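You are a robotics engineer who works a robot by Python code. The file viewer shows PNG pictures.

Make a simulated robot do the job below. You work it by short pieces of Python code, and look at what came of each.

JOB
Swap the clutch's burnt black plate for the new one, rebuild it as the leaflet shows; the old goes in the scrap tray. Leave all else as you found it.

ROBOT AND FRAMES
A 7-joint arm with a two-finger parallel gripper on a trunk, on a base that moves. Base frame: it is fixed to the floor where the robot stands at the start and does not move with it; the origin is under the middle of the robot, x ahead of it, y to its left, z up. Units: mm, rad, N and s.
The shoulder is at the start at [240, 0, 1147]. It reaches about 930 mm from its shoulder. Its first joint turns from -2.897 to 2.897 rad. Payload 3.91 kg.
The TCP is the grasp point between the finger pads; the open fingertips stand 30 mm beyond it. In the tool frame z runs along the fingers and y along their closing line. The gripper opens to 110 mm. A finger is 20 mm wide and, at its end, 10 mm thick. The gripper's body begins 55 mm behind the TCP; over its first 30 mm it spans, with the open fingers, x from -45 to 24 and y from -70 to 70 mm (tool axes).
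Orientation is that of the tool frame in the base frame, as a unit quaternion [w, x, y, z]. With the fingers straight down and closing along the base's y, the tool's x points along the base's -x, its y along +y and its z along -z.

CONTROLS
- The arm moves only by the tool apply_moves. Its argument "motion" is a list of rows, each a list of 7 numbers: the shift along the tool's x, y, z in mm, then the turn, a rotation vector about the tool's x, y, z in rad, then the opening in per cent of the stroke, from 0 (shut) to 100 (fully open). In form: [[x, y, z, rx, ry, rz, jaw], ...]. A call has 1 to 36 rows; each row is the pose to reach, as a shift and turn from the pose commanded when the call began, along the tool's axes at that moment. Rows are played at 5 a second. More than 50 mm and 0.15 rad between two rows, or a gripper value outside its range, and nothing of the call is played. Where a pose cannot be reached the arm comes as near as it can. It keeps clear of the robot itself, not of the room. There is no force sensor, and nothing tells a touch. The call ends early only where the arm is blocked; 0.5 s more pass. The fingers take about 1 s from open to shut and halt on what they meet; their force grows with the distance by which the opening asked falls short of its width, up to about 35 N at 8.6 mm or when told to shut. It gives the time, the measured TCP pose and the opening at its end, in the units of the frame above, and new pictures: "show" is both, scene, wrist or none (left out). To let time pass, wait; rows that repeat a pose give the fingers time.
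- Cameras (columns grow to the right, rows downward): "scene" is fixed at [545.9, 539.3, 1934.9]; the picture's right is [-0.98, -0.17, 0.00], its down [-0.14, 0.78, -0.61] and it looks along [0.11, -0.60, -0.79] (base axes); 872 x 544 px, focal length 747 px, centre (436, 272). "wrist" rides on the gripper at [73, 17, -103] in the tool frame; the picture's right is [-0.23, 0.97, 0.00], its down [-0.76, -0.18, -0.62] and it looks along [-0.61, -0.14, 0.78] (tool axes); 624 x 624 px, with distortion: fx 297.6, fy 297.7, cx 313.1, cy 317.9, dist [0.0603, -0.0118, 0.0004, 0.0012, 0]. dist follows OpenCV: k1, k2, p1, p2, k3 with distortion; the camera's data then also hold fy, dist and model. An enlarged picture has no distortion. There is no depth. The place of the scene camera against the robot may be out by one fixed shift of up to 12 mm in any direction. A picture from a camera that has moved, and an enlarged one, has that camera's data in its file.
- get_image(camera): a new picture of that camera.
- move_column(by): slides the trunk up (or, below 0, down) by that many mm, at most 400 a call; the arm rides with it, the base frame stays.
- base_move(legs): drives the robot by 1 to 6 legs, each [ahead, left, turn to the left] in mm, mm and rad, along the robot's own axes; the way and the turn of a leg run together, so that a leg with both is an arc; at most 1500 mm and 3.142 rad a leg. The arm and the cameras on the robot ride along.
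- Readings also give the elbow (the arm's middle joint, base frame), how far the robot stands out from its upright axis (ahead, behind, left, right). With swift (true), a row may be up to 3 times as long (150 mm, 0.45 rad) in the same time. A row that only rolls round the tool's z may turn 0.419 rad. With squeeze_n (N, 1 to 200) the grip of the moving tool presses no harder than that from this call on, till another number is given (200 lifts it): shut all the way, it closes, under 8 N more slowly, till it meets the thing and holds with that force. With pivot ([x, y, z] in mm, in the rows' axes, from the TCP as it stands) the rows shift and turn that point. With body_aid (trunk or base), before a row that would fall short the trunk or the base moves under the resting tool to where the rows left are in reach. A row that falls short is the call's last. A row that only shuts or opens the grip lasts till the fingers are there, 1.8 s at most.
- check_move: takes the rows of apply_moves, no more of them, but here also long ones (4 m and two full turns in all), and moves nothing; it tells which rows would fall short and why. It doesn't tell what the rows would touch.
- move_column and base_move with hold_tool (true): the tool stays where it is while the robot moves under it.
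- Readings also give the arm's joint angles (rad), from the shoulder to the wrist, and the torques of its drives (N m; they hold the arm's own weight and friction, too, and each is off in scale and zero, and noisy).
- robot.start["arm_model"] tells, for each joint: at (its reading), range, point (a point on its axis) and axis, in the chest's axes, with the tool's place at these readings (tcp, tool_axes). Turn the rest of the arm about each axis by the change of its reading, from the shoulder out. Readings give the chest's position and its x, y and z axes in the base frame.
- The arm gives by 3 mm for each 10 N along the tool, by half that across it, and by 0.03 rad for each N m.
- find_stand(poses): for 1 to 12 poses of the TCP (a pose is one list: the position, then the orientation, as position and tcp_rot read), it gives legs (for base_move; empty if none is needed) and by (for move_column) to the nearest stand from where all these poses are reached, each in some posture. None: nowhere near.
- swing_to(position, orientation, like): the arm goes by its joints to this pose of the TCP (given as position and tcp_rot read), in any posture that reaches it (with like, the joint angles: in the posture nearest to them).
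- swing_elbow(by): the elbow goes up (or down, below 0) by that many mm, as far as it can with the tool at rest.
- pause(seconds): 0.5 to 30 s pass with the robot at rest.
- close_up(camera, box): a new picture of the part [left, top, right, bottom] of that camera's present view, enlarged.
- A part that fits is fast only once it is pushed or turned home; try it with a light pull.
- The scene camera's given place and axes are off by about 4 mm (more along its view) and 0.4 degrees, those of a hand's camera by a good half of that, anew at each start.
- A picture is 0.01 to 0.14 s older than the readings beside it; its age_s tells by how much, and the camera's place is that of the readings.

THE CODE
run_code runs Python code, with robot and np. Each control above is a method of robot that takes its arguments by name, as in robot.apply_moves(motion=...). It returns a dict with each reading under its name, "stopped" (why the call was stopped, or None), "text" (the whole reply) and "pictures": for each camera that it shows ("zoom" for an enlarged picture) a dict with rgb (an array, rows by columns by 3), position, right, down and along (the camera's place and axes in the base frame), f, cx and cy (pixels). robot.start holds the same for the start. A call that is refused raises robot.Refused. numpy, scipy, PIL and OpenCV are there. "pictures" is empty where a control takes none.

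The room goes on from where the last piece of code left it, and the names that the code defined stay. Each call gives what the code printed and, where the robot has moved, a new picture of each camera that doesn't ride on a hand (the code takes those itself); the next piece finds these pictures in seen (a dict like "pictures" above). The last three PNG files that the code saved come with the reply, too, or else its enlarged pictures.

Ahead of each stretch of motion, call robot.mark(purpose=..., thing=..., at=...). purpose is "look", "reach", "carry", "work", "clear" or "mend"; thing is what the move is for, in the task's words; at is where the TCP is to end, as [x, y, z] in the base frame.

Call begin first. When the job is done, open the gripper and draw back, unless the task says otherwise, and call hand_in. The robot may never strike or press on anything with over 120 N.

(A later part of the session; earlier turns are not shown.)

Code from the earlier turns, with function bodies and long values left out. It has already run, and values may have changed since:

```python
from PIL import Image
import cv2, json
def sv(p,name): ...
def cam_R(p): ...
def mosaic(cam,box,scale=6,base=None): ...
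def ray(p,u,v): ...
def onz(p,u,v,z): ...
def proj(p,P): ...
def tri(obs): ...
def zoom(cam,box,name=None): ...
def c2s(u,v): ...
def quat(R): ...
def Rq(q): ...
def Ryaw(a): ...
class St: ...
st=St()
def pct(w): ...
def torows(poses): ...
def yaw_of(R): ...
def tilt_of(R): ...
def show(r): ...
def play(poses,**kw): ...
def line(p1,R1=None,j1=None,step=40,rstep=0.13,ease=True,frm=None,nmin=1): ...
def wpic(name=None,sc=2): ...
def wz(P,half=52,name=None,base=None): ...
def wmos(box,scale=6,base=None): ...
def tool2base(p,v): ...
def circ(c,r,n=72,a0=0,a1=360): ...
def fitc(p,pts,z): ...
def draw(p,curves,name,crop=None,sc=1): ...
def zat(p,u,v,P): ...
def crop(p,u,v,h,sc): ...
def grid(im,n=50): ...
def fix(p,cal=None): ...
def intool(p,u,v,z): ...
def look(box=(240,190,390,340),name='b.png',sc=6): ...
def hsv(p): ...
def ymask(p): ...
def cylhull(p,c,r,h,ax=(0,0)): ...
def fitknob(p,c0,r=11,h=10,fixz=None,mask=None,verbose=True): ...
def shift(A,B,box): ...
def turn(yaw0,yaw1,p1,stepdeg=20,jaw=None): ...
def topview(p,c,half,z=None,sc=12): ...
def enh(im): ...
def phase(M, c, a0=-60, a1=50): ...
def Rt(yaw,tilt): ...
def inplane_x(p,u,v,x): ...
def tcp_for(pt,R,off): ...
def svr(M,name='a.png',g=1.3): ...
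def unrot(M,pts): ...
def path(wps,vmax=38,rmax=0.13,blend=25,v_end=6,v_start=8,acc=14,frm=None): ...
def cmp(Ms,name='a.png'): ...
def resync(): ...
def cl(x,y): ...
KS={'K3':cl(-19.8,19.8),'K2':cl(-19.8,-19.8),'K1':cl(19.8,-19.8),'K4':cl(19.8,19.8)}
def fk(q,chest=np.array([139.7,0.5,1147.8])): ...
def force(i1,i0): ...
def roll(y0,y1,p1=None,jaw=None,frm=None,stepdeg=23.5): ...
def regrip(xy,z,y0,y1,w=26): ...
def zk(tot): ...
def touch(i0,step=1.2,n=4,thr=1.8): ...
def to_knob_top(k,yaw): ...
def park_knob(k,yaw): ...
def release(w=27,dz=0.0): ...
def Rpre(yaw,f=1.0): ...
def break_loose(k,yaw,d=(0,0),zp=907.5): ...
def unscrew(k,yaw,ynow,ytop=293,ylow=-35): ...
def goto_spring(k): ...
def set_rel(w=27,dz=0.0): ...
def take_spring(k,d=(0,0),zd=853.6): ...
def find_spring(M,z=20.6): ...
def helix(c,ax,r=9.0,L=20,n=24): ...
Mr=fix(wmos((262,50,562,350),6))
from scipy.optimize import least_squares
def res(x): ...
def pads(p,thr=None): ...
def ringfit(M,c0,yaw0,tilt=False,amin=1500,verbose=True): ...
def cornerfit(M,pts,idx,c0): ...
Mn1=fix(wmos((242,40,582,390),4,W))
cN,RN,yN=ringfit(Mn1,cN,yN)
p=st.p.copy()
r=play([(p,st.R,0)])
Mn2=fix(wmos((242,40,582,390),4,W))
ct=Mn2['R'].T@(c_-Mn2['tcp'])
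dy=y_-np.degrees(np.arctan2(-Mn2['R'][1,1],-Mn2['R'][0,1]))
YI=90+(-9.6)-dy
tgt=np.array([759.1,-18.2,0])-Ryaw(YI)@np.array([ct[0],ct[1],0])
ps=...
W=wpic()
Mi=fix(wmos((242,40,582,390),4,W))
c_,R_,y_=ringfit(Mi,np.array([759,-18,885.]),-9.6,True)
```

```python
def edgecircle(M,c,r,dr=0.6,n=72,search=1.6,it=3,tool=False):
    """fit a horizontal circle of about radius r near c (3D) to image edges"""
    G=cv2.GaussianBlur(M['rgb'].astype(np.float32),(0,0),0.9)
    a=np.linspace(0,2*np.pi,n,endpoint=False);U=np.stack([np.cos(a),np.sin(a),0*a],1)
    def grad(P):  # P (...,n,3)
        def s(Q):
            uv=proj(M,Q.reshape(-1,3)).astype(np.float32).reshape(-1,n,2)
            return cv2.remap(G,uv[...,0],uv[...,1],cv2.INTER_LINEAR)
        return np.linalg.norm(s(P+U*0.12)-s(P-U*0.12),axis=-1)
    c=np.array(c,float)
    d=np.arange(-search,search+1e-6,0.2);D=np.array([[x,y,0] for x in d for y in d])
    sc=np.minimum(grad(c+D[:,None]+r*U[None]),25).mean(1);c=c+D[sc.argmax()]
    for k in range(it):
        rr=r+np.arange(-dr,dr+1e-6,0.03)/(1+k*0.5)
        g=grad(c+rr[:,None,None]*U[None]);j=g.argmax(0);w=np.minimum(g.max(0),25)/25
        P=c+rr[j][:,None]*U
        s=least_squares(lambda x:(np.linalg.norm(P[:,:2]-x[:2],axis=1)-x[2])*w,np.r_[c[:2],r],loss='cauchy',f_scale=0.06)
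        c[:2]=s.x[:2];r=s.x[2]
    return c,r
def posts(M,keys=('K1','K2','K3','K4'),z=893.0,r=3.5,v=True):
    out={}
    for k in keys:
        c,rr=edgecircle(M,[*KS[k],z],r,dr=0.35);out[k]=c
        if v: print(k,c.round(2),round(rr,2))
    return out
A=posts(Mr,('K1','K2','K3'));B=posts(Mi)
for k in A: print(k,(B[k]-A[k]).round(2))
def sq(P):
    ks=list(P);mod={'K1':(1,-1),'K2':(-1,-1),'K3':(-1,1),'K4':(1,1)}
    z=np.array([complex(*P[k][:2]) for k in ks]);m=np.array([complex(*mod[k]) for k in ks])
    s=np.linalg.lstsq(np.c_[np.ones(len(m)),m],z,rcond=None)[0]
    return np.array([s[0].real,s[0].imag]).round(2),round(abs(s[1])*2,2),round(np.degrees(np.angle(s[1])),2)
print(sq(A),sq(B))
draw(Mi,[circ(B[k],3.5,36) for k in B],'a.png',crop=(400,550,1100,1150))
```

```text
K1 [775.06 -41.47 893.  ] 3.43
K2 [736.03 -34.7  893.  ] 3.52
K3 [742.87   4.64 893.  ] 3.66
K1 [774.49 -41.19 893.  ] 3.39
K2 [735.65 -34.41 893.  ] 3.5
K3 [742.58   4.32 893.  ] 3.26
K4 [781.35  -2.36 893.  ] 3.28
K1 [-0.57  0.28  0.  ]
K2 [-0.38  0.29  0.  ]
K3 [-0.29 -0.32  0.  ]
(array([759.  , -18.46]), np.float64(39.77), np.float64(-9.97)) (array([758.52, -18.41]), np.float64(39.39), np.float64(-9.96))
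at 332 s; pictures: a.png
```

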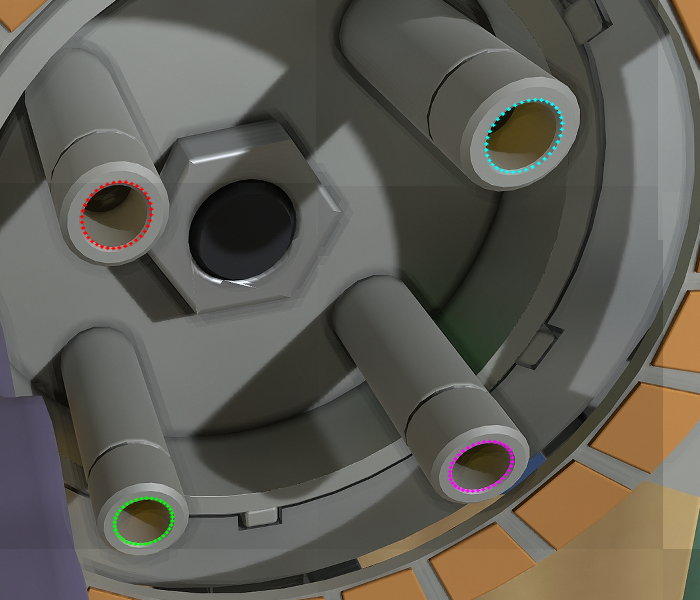

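```python
q=st.p[:2]+[-0.3,0.5]
i0=len(st.log)-1
play([(np.array([*q,z]),st.R,0) for z in (909.5,907,904.8,902.8)])
print(force(-1,i0))
W=wpic();Mi2=fix(wmos((242,40,582,390),4,W));sv(Mi2,'a.png')
c_,R_,y_=ringfit(Mi2,np.array([759,-18,876.]),-9.6,True);print(Mi2['tcp'])
print(sq(posts(Mi2,v=False)))
```

```text
t 333.2 pos [806.5 -26.3 901.2] err [-1.23 -0.42 -1.6 ] yaw 81.56 rerr [-0.17 -0.15  0.11] w 10.9 stop None
   q [-0.712, 1.581, 1.7, 1.525, 1.555, 1.438, 0.908] tq [1.02, 15.98, -9.36, -0.26, 0.04, -0.03, -0.04]
(array([ 0.1, -0.1, -1.8]), array([ 0.55, -0.33, -0.22, -0.27,  0.02,  0.05,  0.04]))
n 18 c [760.1  -18.29 875.6 ] yaw/tilt [-9.48  0.31 -0.07] rms 0.64 in tool [-0.83 49.61 26.55]
[808.96714658 -26.33268605 902.31281368]
(array([760.37, -18.47]), np.float64(39.54), np.float64(-9.69))
at 333 s; pictures: scene, a.png
```

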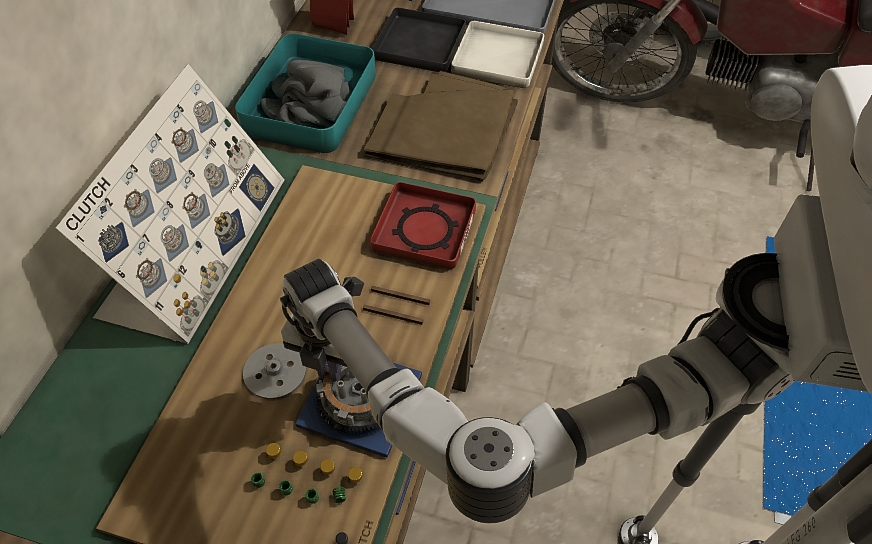

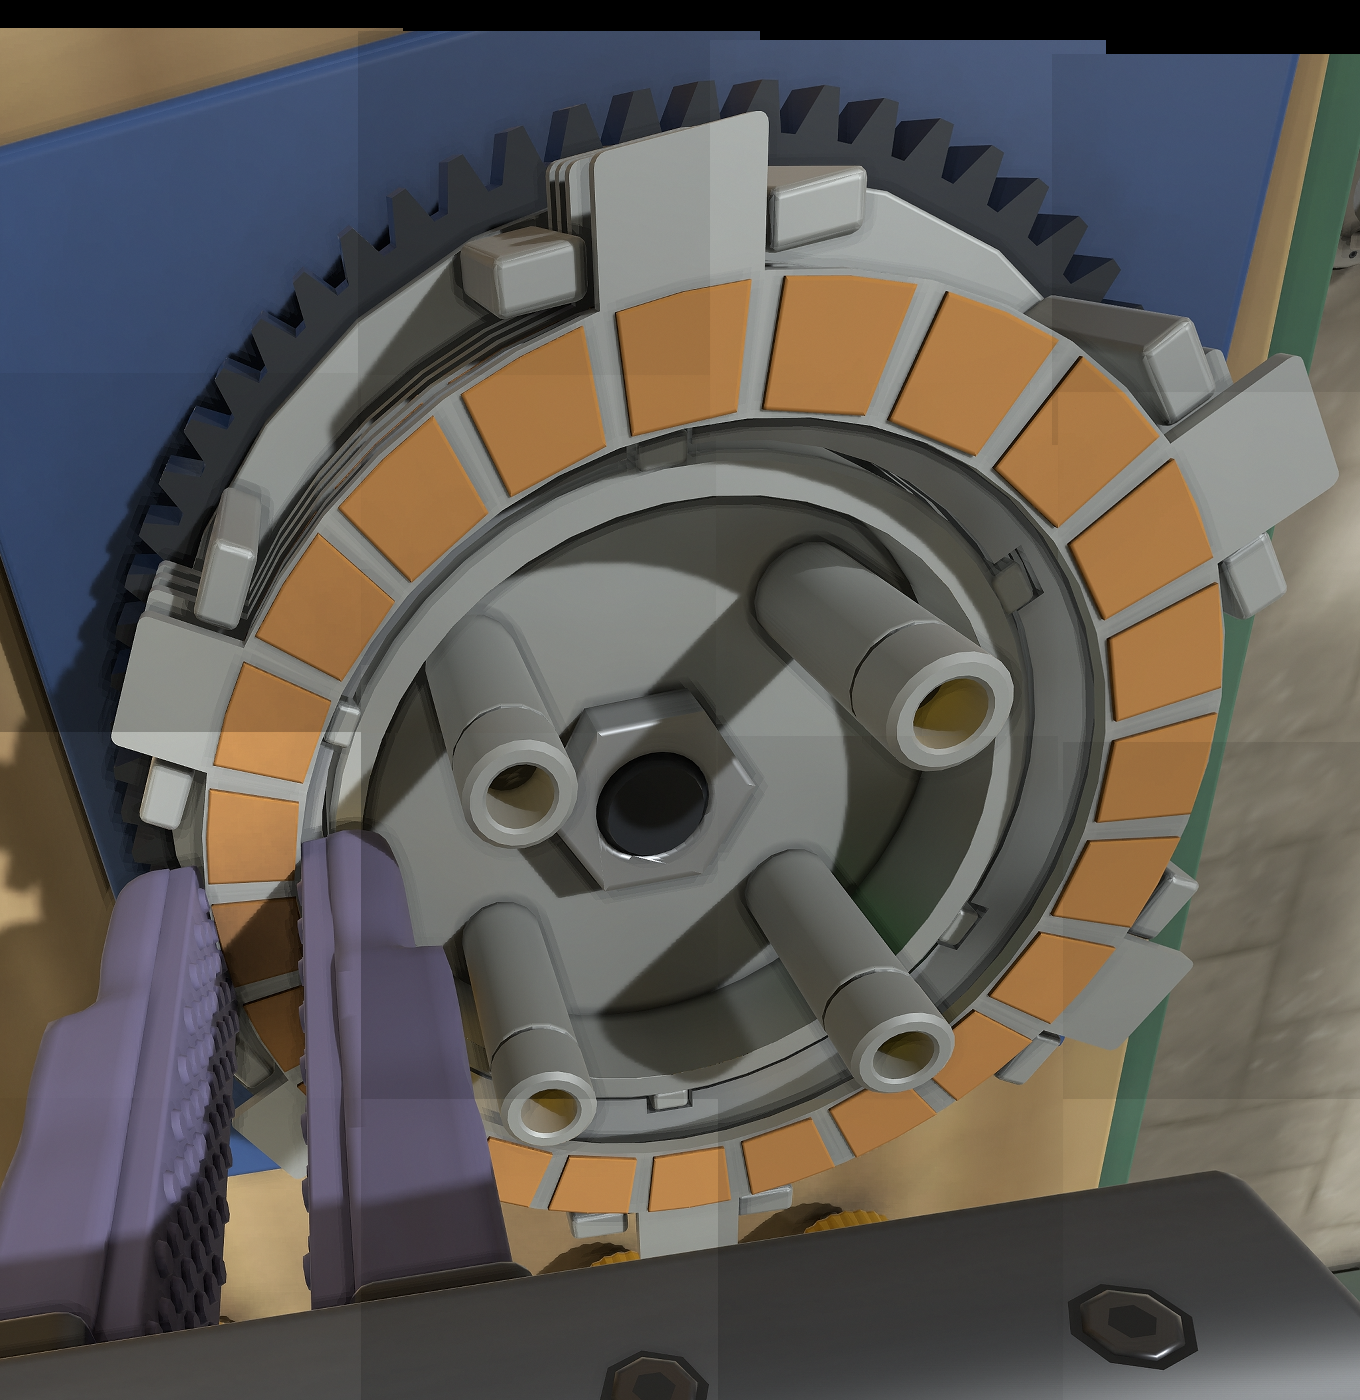

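```python
play([(np.array([*q,z]),st.R,0) for z in (900.8,899.3,898.3)])
F=force(-1,i0)[0];print(F)
W=wpic();Mi3=fix(wmos((242,40,582,390),4,W))
c_,R_,y_=ringfit(Mi3,np.array([759,-18,872.]),-9.6,True);print(Mi3['tcp'],sq(posts(Mi3,v=False)))
ct=Mi3['R'].T@(c_-Mi3['tcp'])
assert abs(ct[2]-26.5)<0.6
robot.mark(purpose='clear',thing='new plate',at=[*map(float,q),935])
play([(st.p.copy(),st.R,pct(18))])
W=wpic();Mi4=fix(wmos((242,40,582,390),4,W));sv(Mi4,'a.png')
c_,R_,y_=ringfit(Mi4,np.array([759,-18,871.]),-9.6,True);print(Mi4['tcp'],sq(posts(Mi4,v=False)))
```

```text
t 334.2 pos [808.  -26.5 898.5] err [ 0.27 -0.62  0.2 ] yaw 81.65 rerr [0.1  0.24 0.2 ] w 10.9 stop None
   q [-0.709, 1.576, 1.705, 1.518, 1.557, 1.438, 0.909] tq [0.62, 16.22, -8.8, 0.1, 0.29, -0.5, -0.08]
[ 2.  -0.7 -3.4]
n 17 c [758.69 -18.27 873.58] yaw/tilt [-9.46 -0.72  2.26] rms 0.2 in tool [-0.88 49.56 24.86]
[807.61167013 -26.37244279 898.39814039] (array([758.8 , -18.69]), np.float64(39.48), np.float64(-9.9))
Traceback (most recent call last):
  File "code127", line 6, in <module>
    assert abs(ct[2]-26.5)<0.6
           ^^^^^^^^^^^^^^^^^^^
AssertionError
at 334 s; pictures: scene, 1077_zoom.png, 1078_zoom.png, 1079_zoom.png
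```

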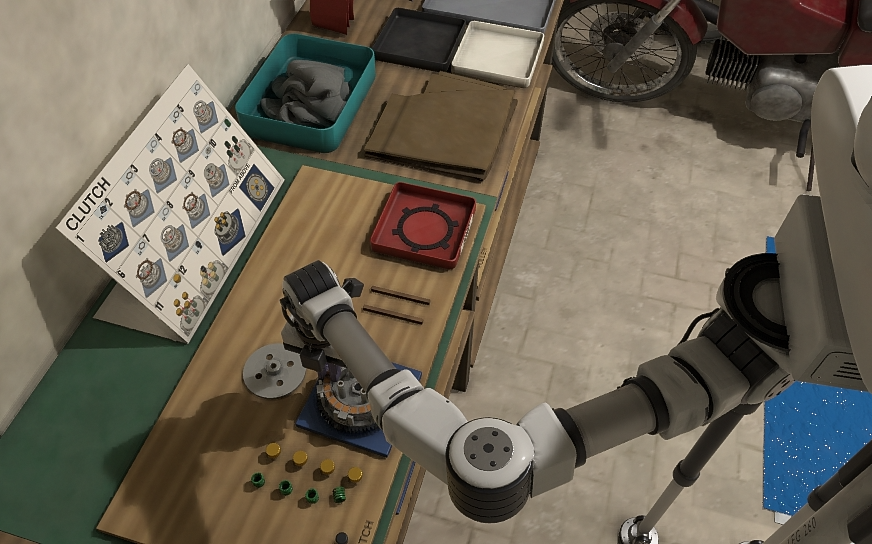

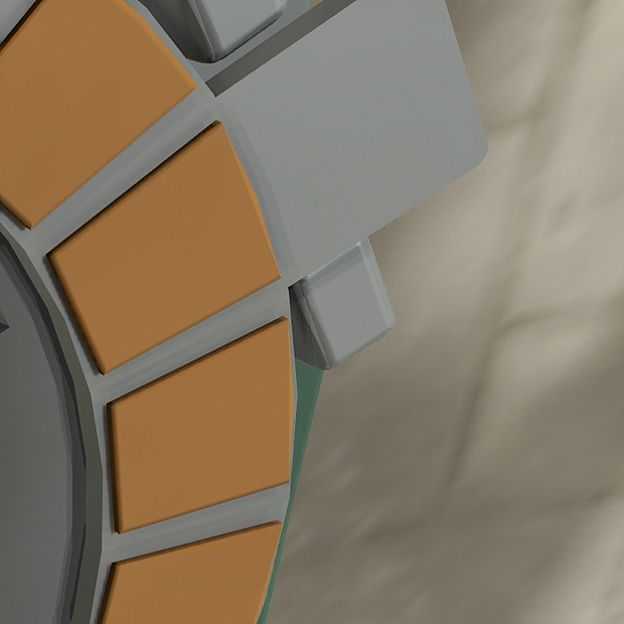

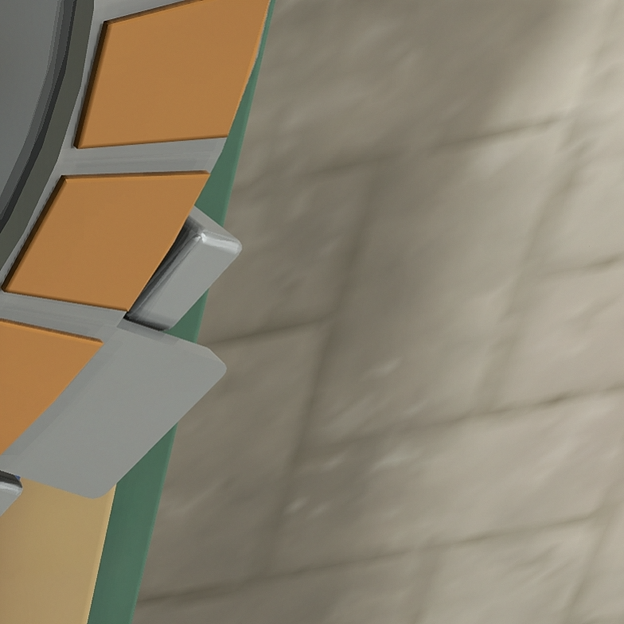

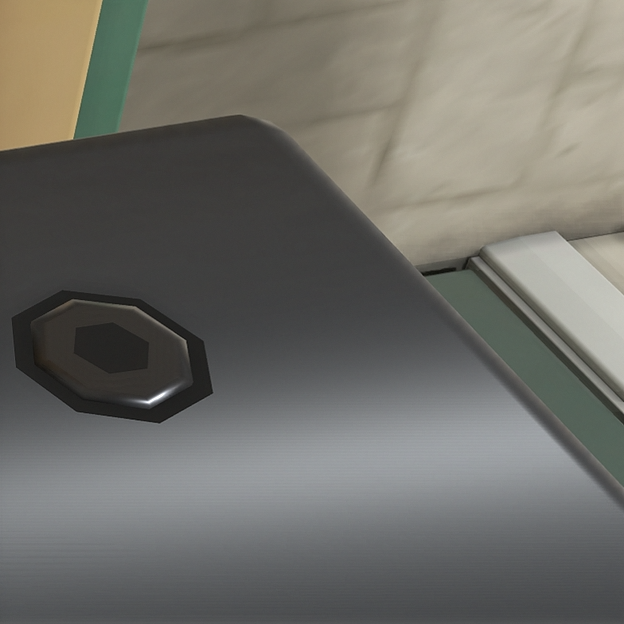

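```python
Mi3b=fix(wmos((262,50,592,370),6))
T=topview(Mi3b,[758.7,-18.3,874],76,874.5,sc=10);Image.fromarray(np.clip(T.astype(float)*1.4,0,255).astype(np.uint8)).save('a.png')
Z=zoom('scene',[300,335,420,430],'c.png')
Image.fromarray(np.clip(Mi3b['rgb'][350:1600,1300:1980].astype(float)*1.4,0,255).astype(np.uint8)).save('b.png')
```

```text
at 334 s; pictures: a.png, c.png, b.png
```

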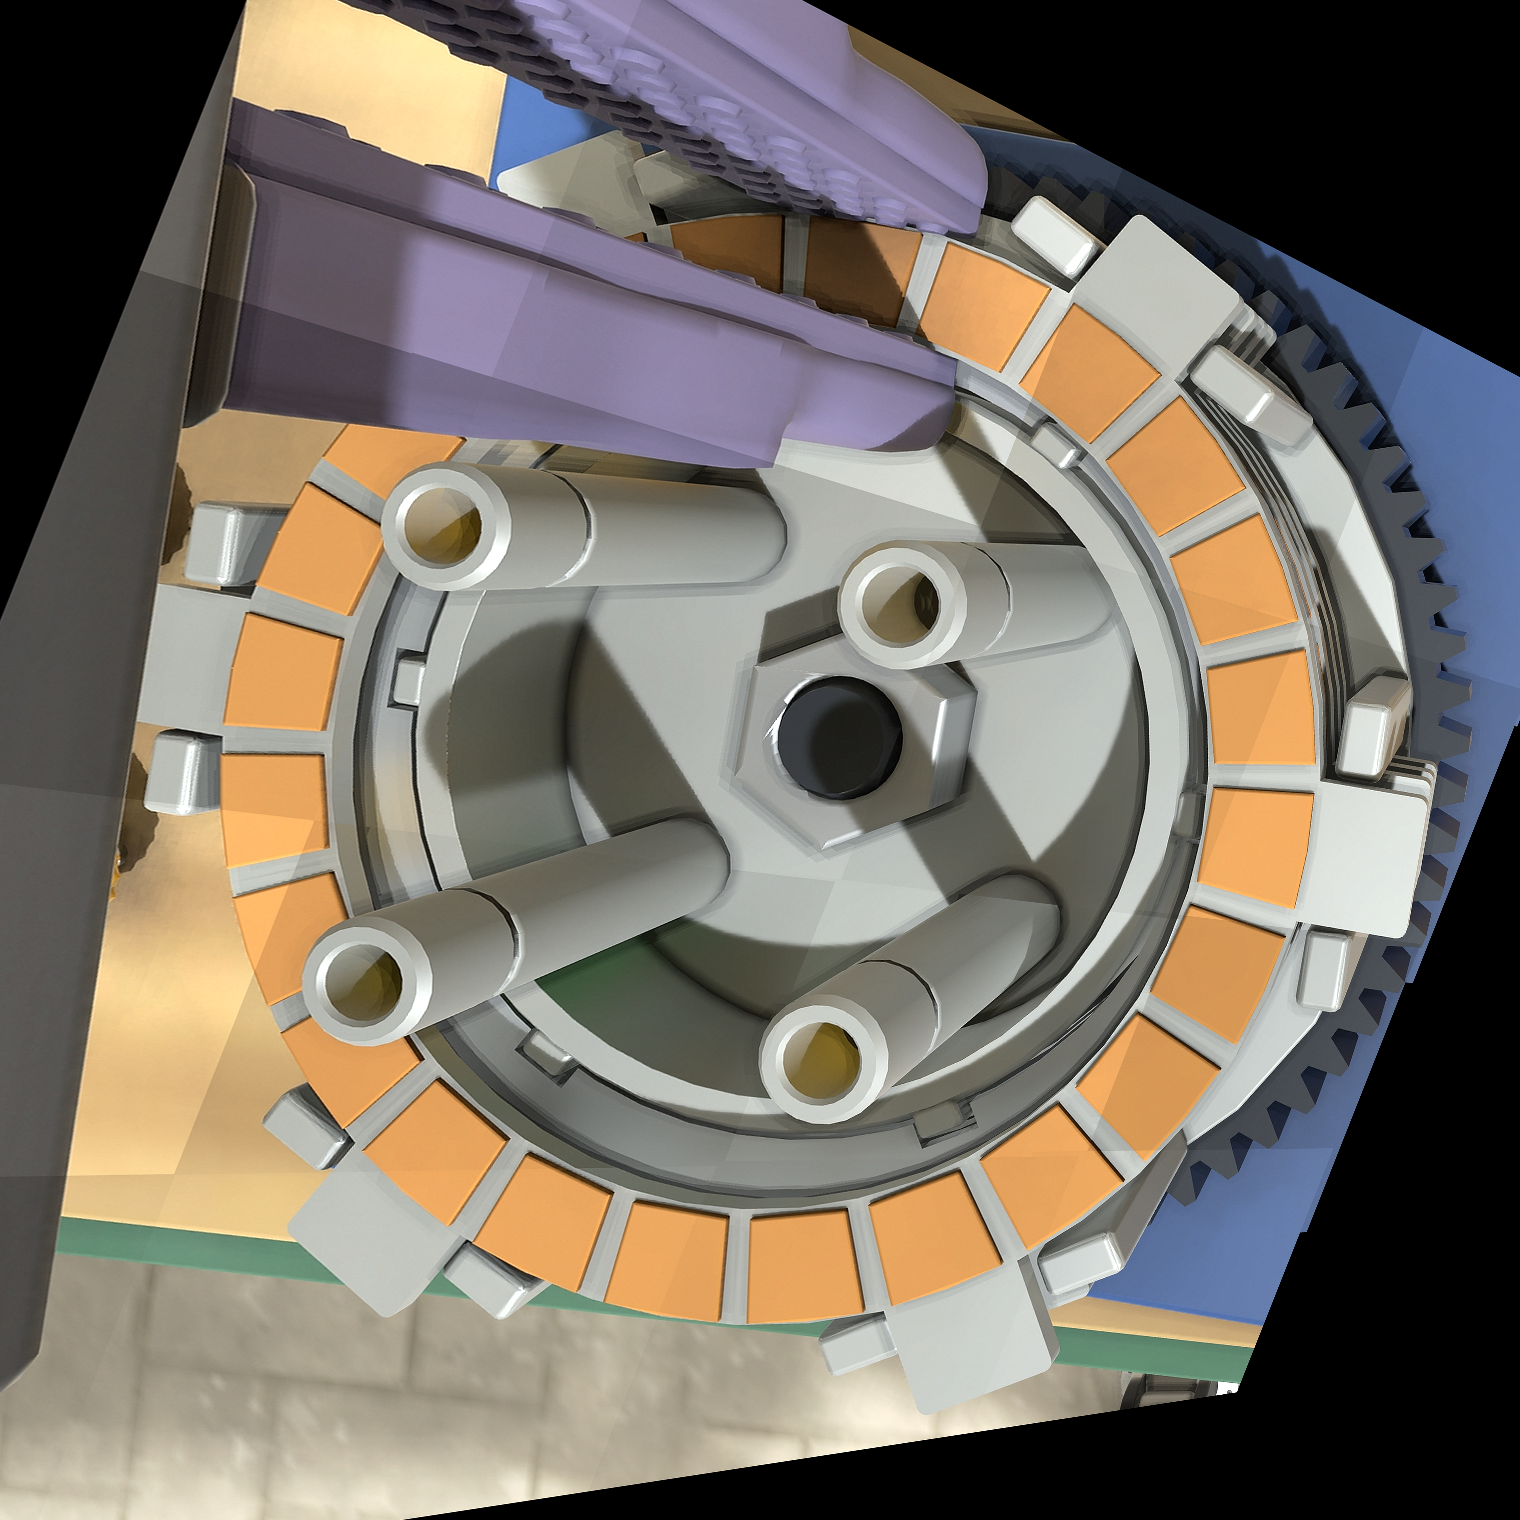

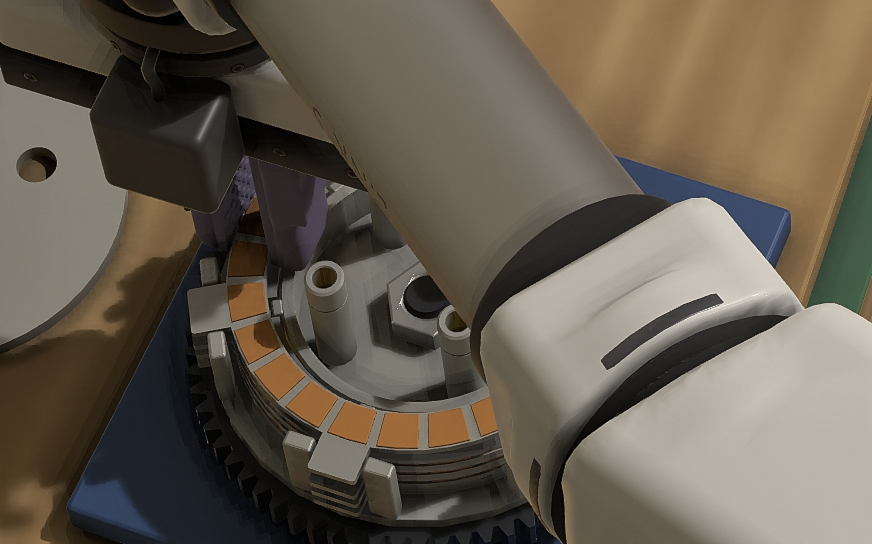

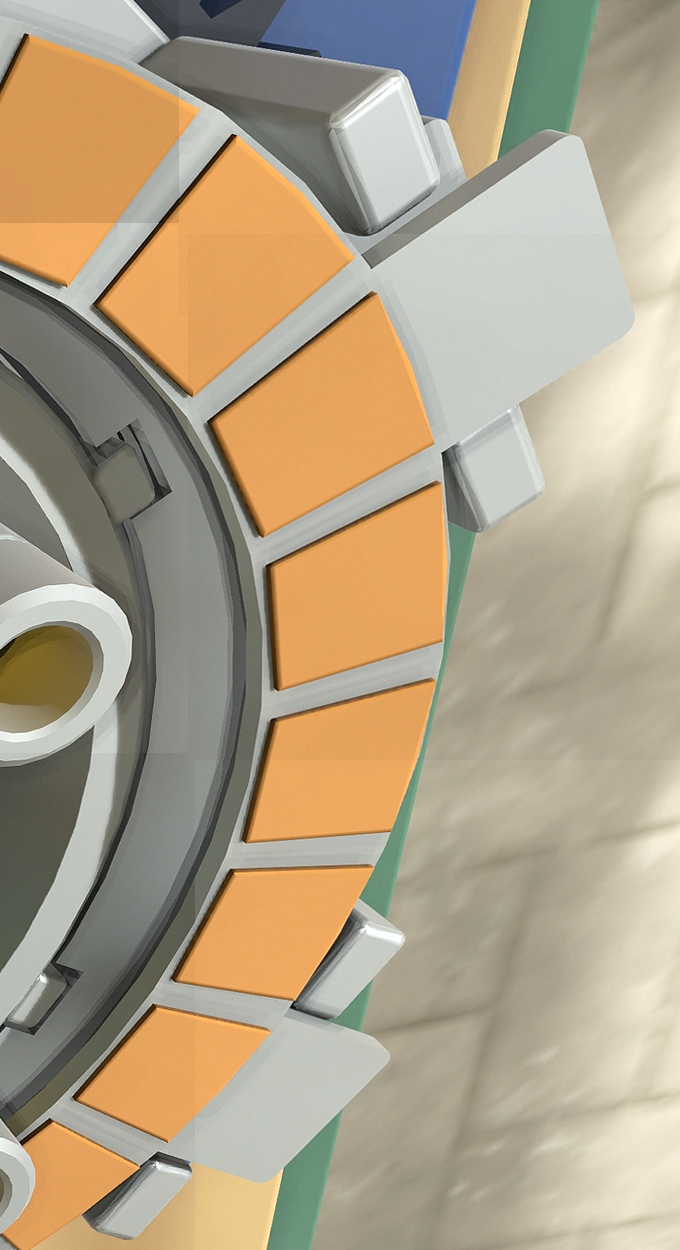

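```python
c_,R_,y_=ringfit(Mi3b,np.array([759,-18,873.5]),-9.5,True,amin=2500)
def slotview(M,c,ang,z,half=20,sc=18):
    a=np.radians(ang);er=np.array([np.cos(a),np.sin(a),0]);et=np.array([-np.sin(a),np.cos(a),0])
    o=np.array([c[0],c[1],z])+60*er
    jj,ii=np.meshgrid(np.arange(int(2*half*sc)),np.arange(int(22*sc)))
    P=o+(11-ii/sc)[...,None]*er+(half-jj/sc)[...,None]*et   # left = CCW side
    uv=proj(M,P.reshape(-1,3)).reshape(*ii.shape,2).astype(np.float32)
    im=np.clip(cv2.remap(M['rgb'].astype(np.uint8),uv[...,0],uv[...,1],cv2.INTER_CUBIC)*1.5,0,255).astype(np.uint8)
    for t in range(-16,17,2): cv2.line(im,(int((half-t)*sc),0),(int((half-t)*sc),14 if t%8 else 30),(255,0,0),1)
    return im
ims=[]
for k in (-30,-90,-150,150,90):
    a=slotview(Mi3b,c_,y_+k,873.3);b=slotview(Mr,[759.11,-18.41],-9.58+k,873.8)
    cv2.putText(a,str(k),(5,60),0,1,(255,0,0),2);ims.append(np.hstack([a,b]))
Image.fromarray(np.vstack(ims[:3])).save('a.png');Image.fromarray(np.vstack(ims[3:])).save('b.png')
```

```text
n 17 c [758.69 -18.28 873.6 ] yaw/tilt [-9.46 -0.73  2.25] rms 0.33 in tool [-0.87 49.56 24.84]
at 334 s; pictures: a.png, b.png
```

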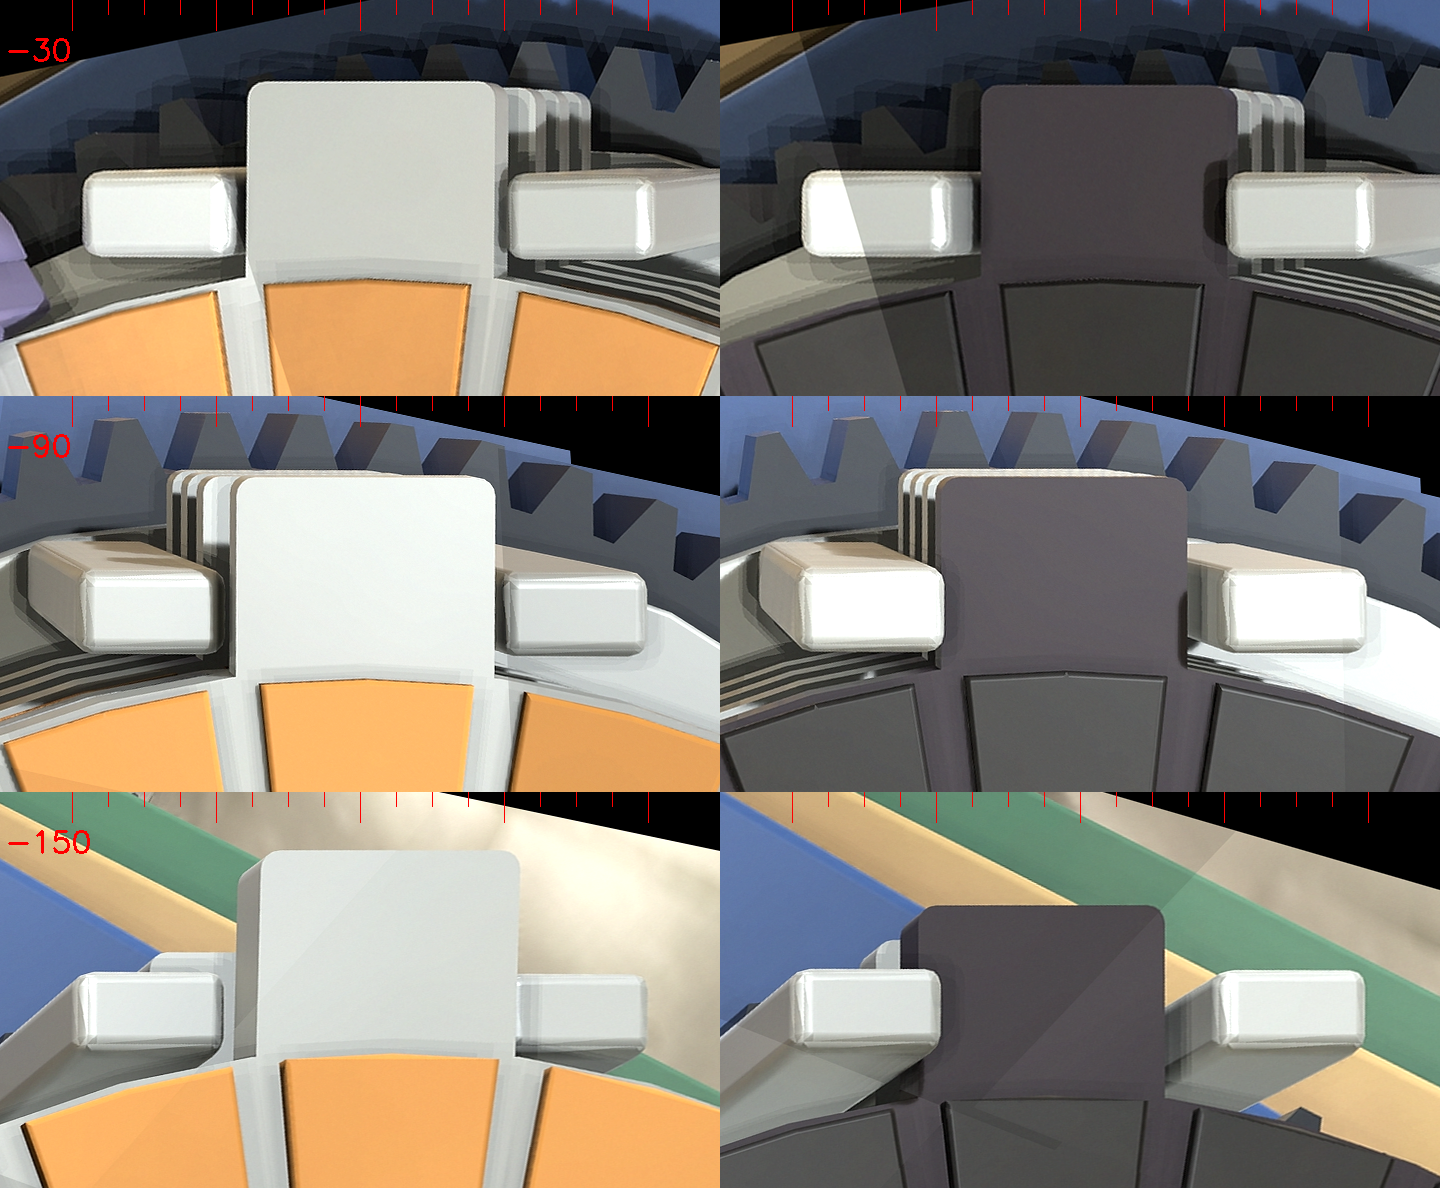

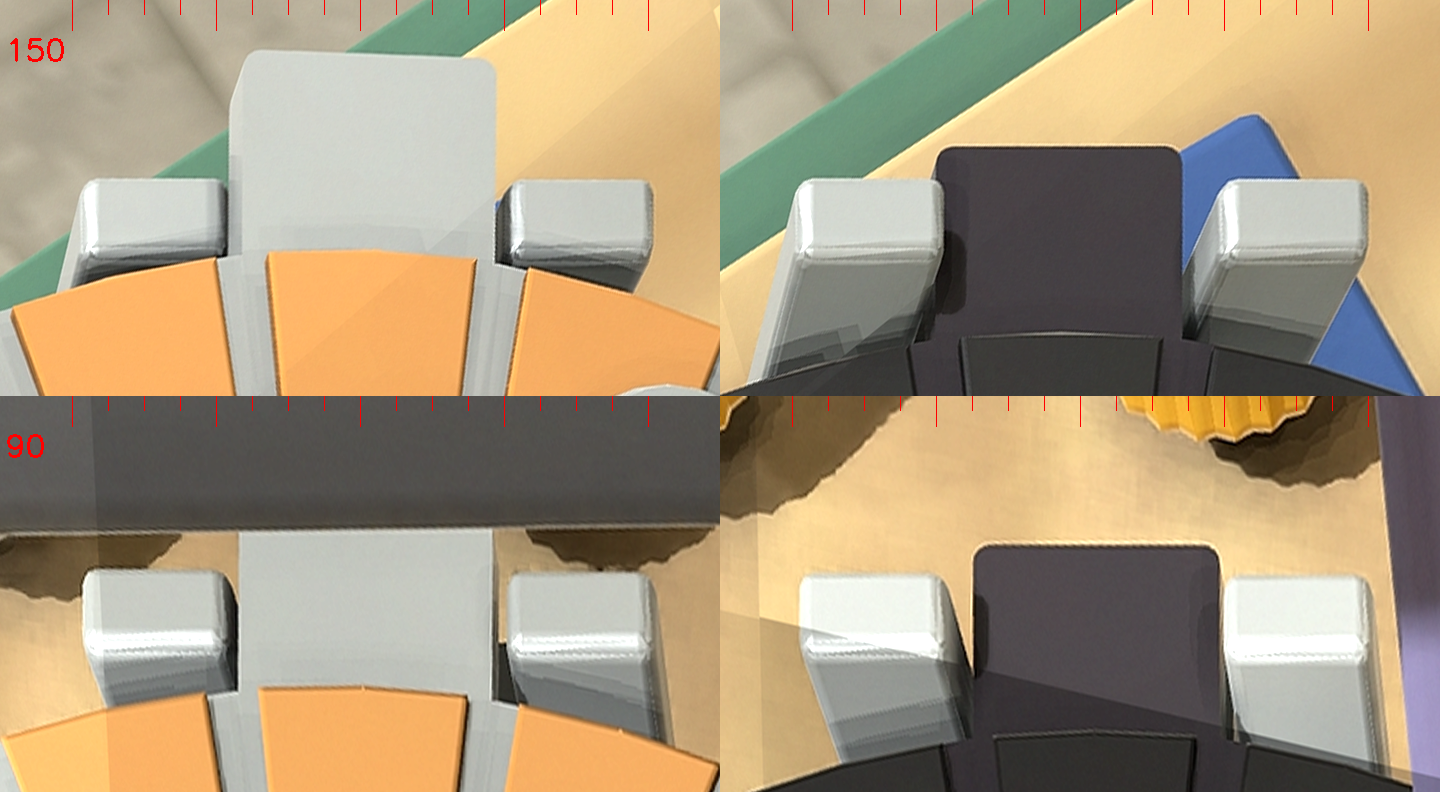

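```python
def wrench(i1,i0s,pt=None):
    q=st.log[i1][5];t0=np.mean([st.log[i][6] for i in i0s],0);dt=np.array(st.log[i1][6])-t0
    tcp,T,pts,ax=fk(q);tip=tcp+T[:,2]*30
    J=np.array([np.r_[np.cross(a,(tip-p)/1000),a] for a,p in zip(ax,pts)])
    w=1/np.array([0.4,0.4,0.35,0.3,0.05,0.06,0.04])
    A=np.vstack([J*w[:,None],np.diag([1/1.5,1/1.5,1/20,1/1,1/1,1/0.2])]);b=np.r_[dt*w,np.zeros(6)]
    x=np.linalg.lstsq(A,b,rcond=None)[0];print('F',x[:3].round(1),'M',x[3:].round(2),'sd',np.sqrt(np.diag(np.linalg.inv(A.T@A))).round(2))
    return x
x=wrench(-1,[-2,-3]);print('lever',(np.array([-x[4],x[3]])/x[2]*1000).round())
for MM,z in ((Mi,884),(Mi2,876),(Mi3,873.5)):
    c,R,y=ringfit(MM,np.array([759,-18,z]),-9.5,True,verbose=False)
    n=MM['R'].T@R[:,2];print('normal in tool (deg)',np.degrees(n[:2]).round(2),'hand z in base',np.degrees(MM['R'][:2,2]).round(2))
```

```text
F [-0.5  0.  -2.3] M [-0.14 -0.63  0.02] sd [1.04 0.6  0.67 0.15 0.25 0.04]
lever [-274.   62.]
normal in tool (deg) [ 0.37 -0.15] hand z in base [ 0.19 -0.03]
normal in tool (deg) [ 0.35 -0.18] hand z in base [ 0.19 -0.07]
normal in tool (deg) [-1.06 -2.08] hand z in base [-0.05  0.02]
at 334 s; pictures: none, as the robot has not moved
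```

```python
def ringcheck(z=872.5,name='a.png'):
    W=wpic();M=fix(wmos((242,40,582,390),4,W))
    if name: sv(M,name)
    c,R,y=ringfit(M,np.array([759,-18,z]),-9.5,True)
    s=sq(posts(M,v=False));n=M['R'].T@R[:,2]
    print('posts',s,'ring-posts',(c[:2]-s[0]).round(2),round(y-s[2],2),'normal in tool',np.degrees(n[:2]).round(2))
    return M,c,R,y
robot.mark(purpose='work',thing='new plate',at=[float(q[0]+0.8),float(q[1]-0.6),898.3])
play([(np.array([q[0]+0.8,q[1]-0.7,898.3]),st.R,0)])
print(force(-1,i0))
Mi5,c_,R_,y_=ringcheck()
```

```text
t 334.4 pos [808.  -26.5 898.5] err [-0.53  0.08  0.2 ] yaw 81.56 rerr [0.09 0.07 0.11] w 10.9 stop None
   q [-0.709, 1.576, 1.705, 1.52, 1.559, 1.436, 0.909] tq [0.78, 15.56, -8.99, 0.05, 0.03, -0.25, -0.02]
(array([ 0.6, -0.7, -3.1]), array([-0.  , -0.21, -0.14,  0.  ,  0.01,  0.01,  0.06]))
n 17 c [760.22 -19.63 874.04] yaw/tilt [-9.55 -0.74  2.26] rms 0.2 in tool [-0.88 49.55 24.83]
posts (array([760.2 , -19.74]), np.float64(39.55), np.float64(-10.04)) ring-posts [0.02 0.11] 0.49 normal in tool [-1.04 -2.12]
at 334 s; pictures: scene, a.png
```

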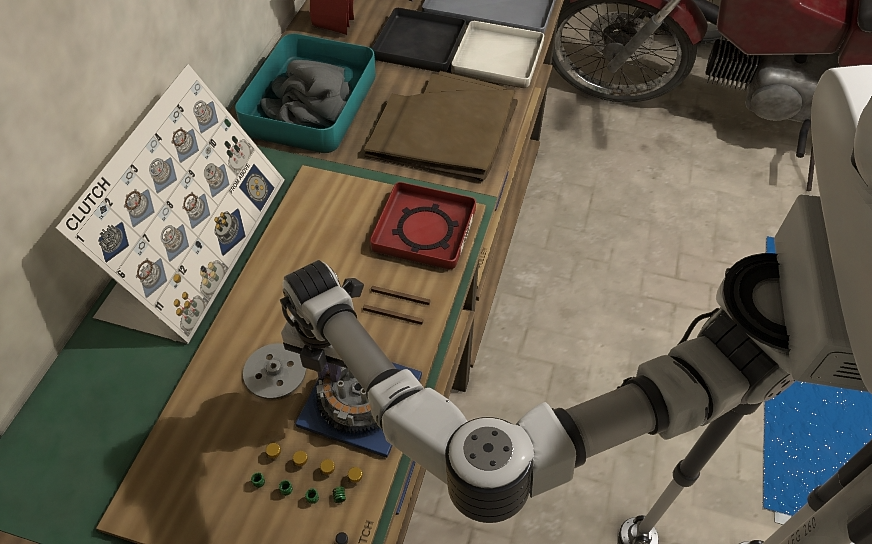

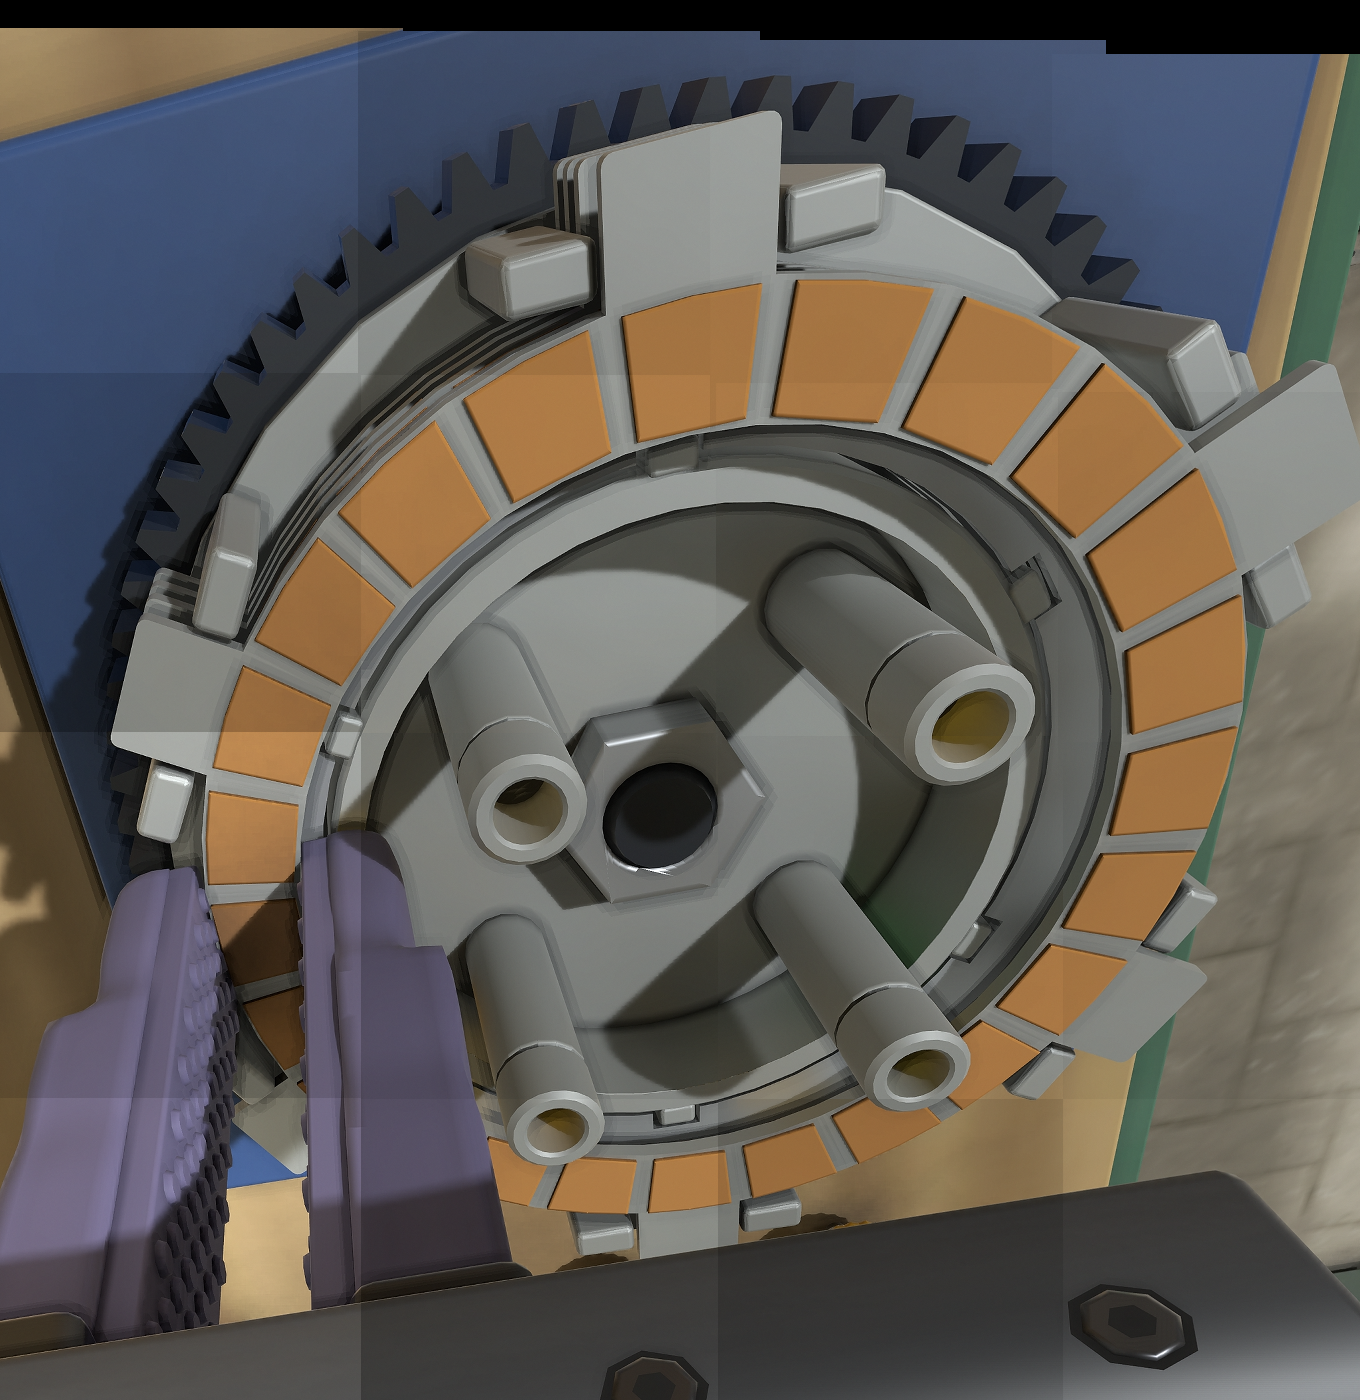

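```python
play([(np.array([q[0]+1.6,q[1]-1.3,898.3]),st.R,0),(np.array([q[0]+1.9,q[1]-1.5,898.3]),st.R,0)])
print(force(-1,i0))
Mi6,c_,R_,y_=ringcheck()
```

```text
t 334.9 pos [808.2 -26.7 898.5] err [-1.43  0.68  0.2 ] yaw 81.56 rerr [0.09 0.07 0.11] w 10.9 stop None
   q [-0.707, 1.576, 1.705, 1.517, 1.559, 1.438, 0.911] tq [1.52, 16.15, -9.22, -0.17, 0.24, -0.69, -0.07]
(array([ 2.6, -1.5, -3.3]), array([0.35, 0.16, 0.11, 0.05, 0.02, 0.02, 0.01]))
n 17 c [760.45 -19.66 874.08] yaw/tilt [-9.62 -0.72  2.31] rms 0.22 in tool [-0.89 49.55 24.83]
posts (array([760.23, -19.73]), np.float64(39.55), np.float64(-9.98)) ring-posts [0.22 0.07] 0.36 normal in tool [-1.04 -2.11]
at 335 s; pictures: scene, a.png
```

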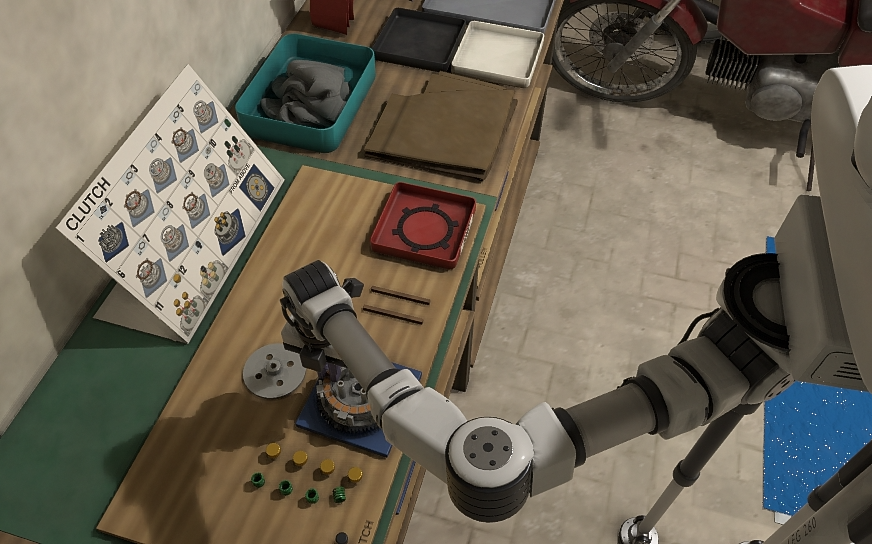

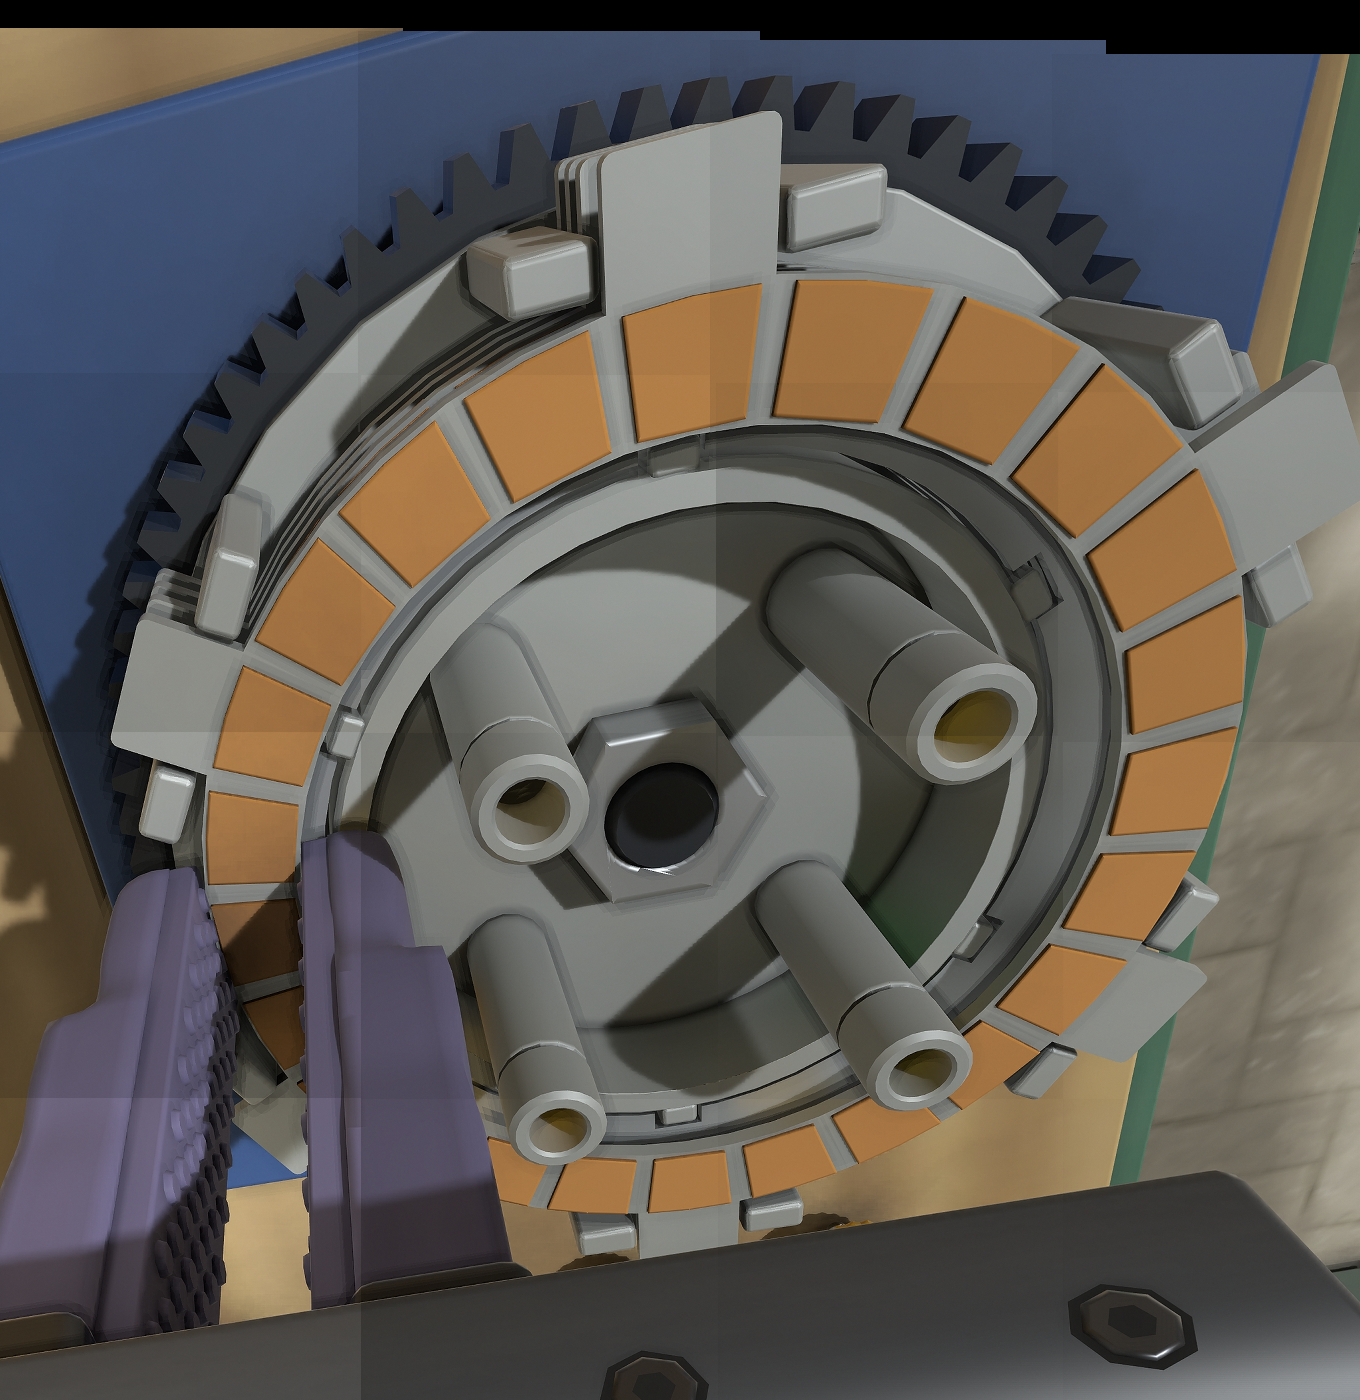

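```python
robot.mark(purpose='clear',thing='new plate',at=[*map(float,q),935])
p=np.array([q[0]+0.5,q[1]-0.3,898.6])
play([(p,st.R,0),(p,st.R,pct(18))])
print(force(-1,i0))
Mi7,c_,R_,y_=ringcheck(871.5)
```

```text
t 335.8 pos [808.2 -26.8 898.5] err [-0.03 -0.62 -0.1 ] yaw 81.56 rerr [0.09 0.07 0.11] w 18.3 stop None
   q [-0.707, 1.578, 1.705, 1.518, 1.557, 1.438, 0.909] tq [0.51, 15.96, -9.39, 0.29, 0.04, -0.03, -0.03]
(array([-0.1, -0.1, -1.7]), array([ 0.02, -0.34, -0.24,  0.23,  0.05,  0.02,  0.05]))
n 17 c [760.45 -19.47 872.54] yaw/tilt [-9.65 -1.65  2.38] rms 0.21 in tool [-1.25 49.65 26.4 ]
posts (array([760.38, -19.78]), np.float64(39.52), np.float64(-9.82)) ring-posts [0.07 0.31] 0.17 normal in tool [-1.97 -2.01]
at 336 s; pictures: scene, a.png
```

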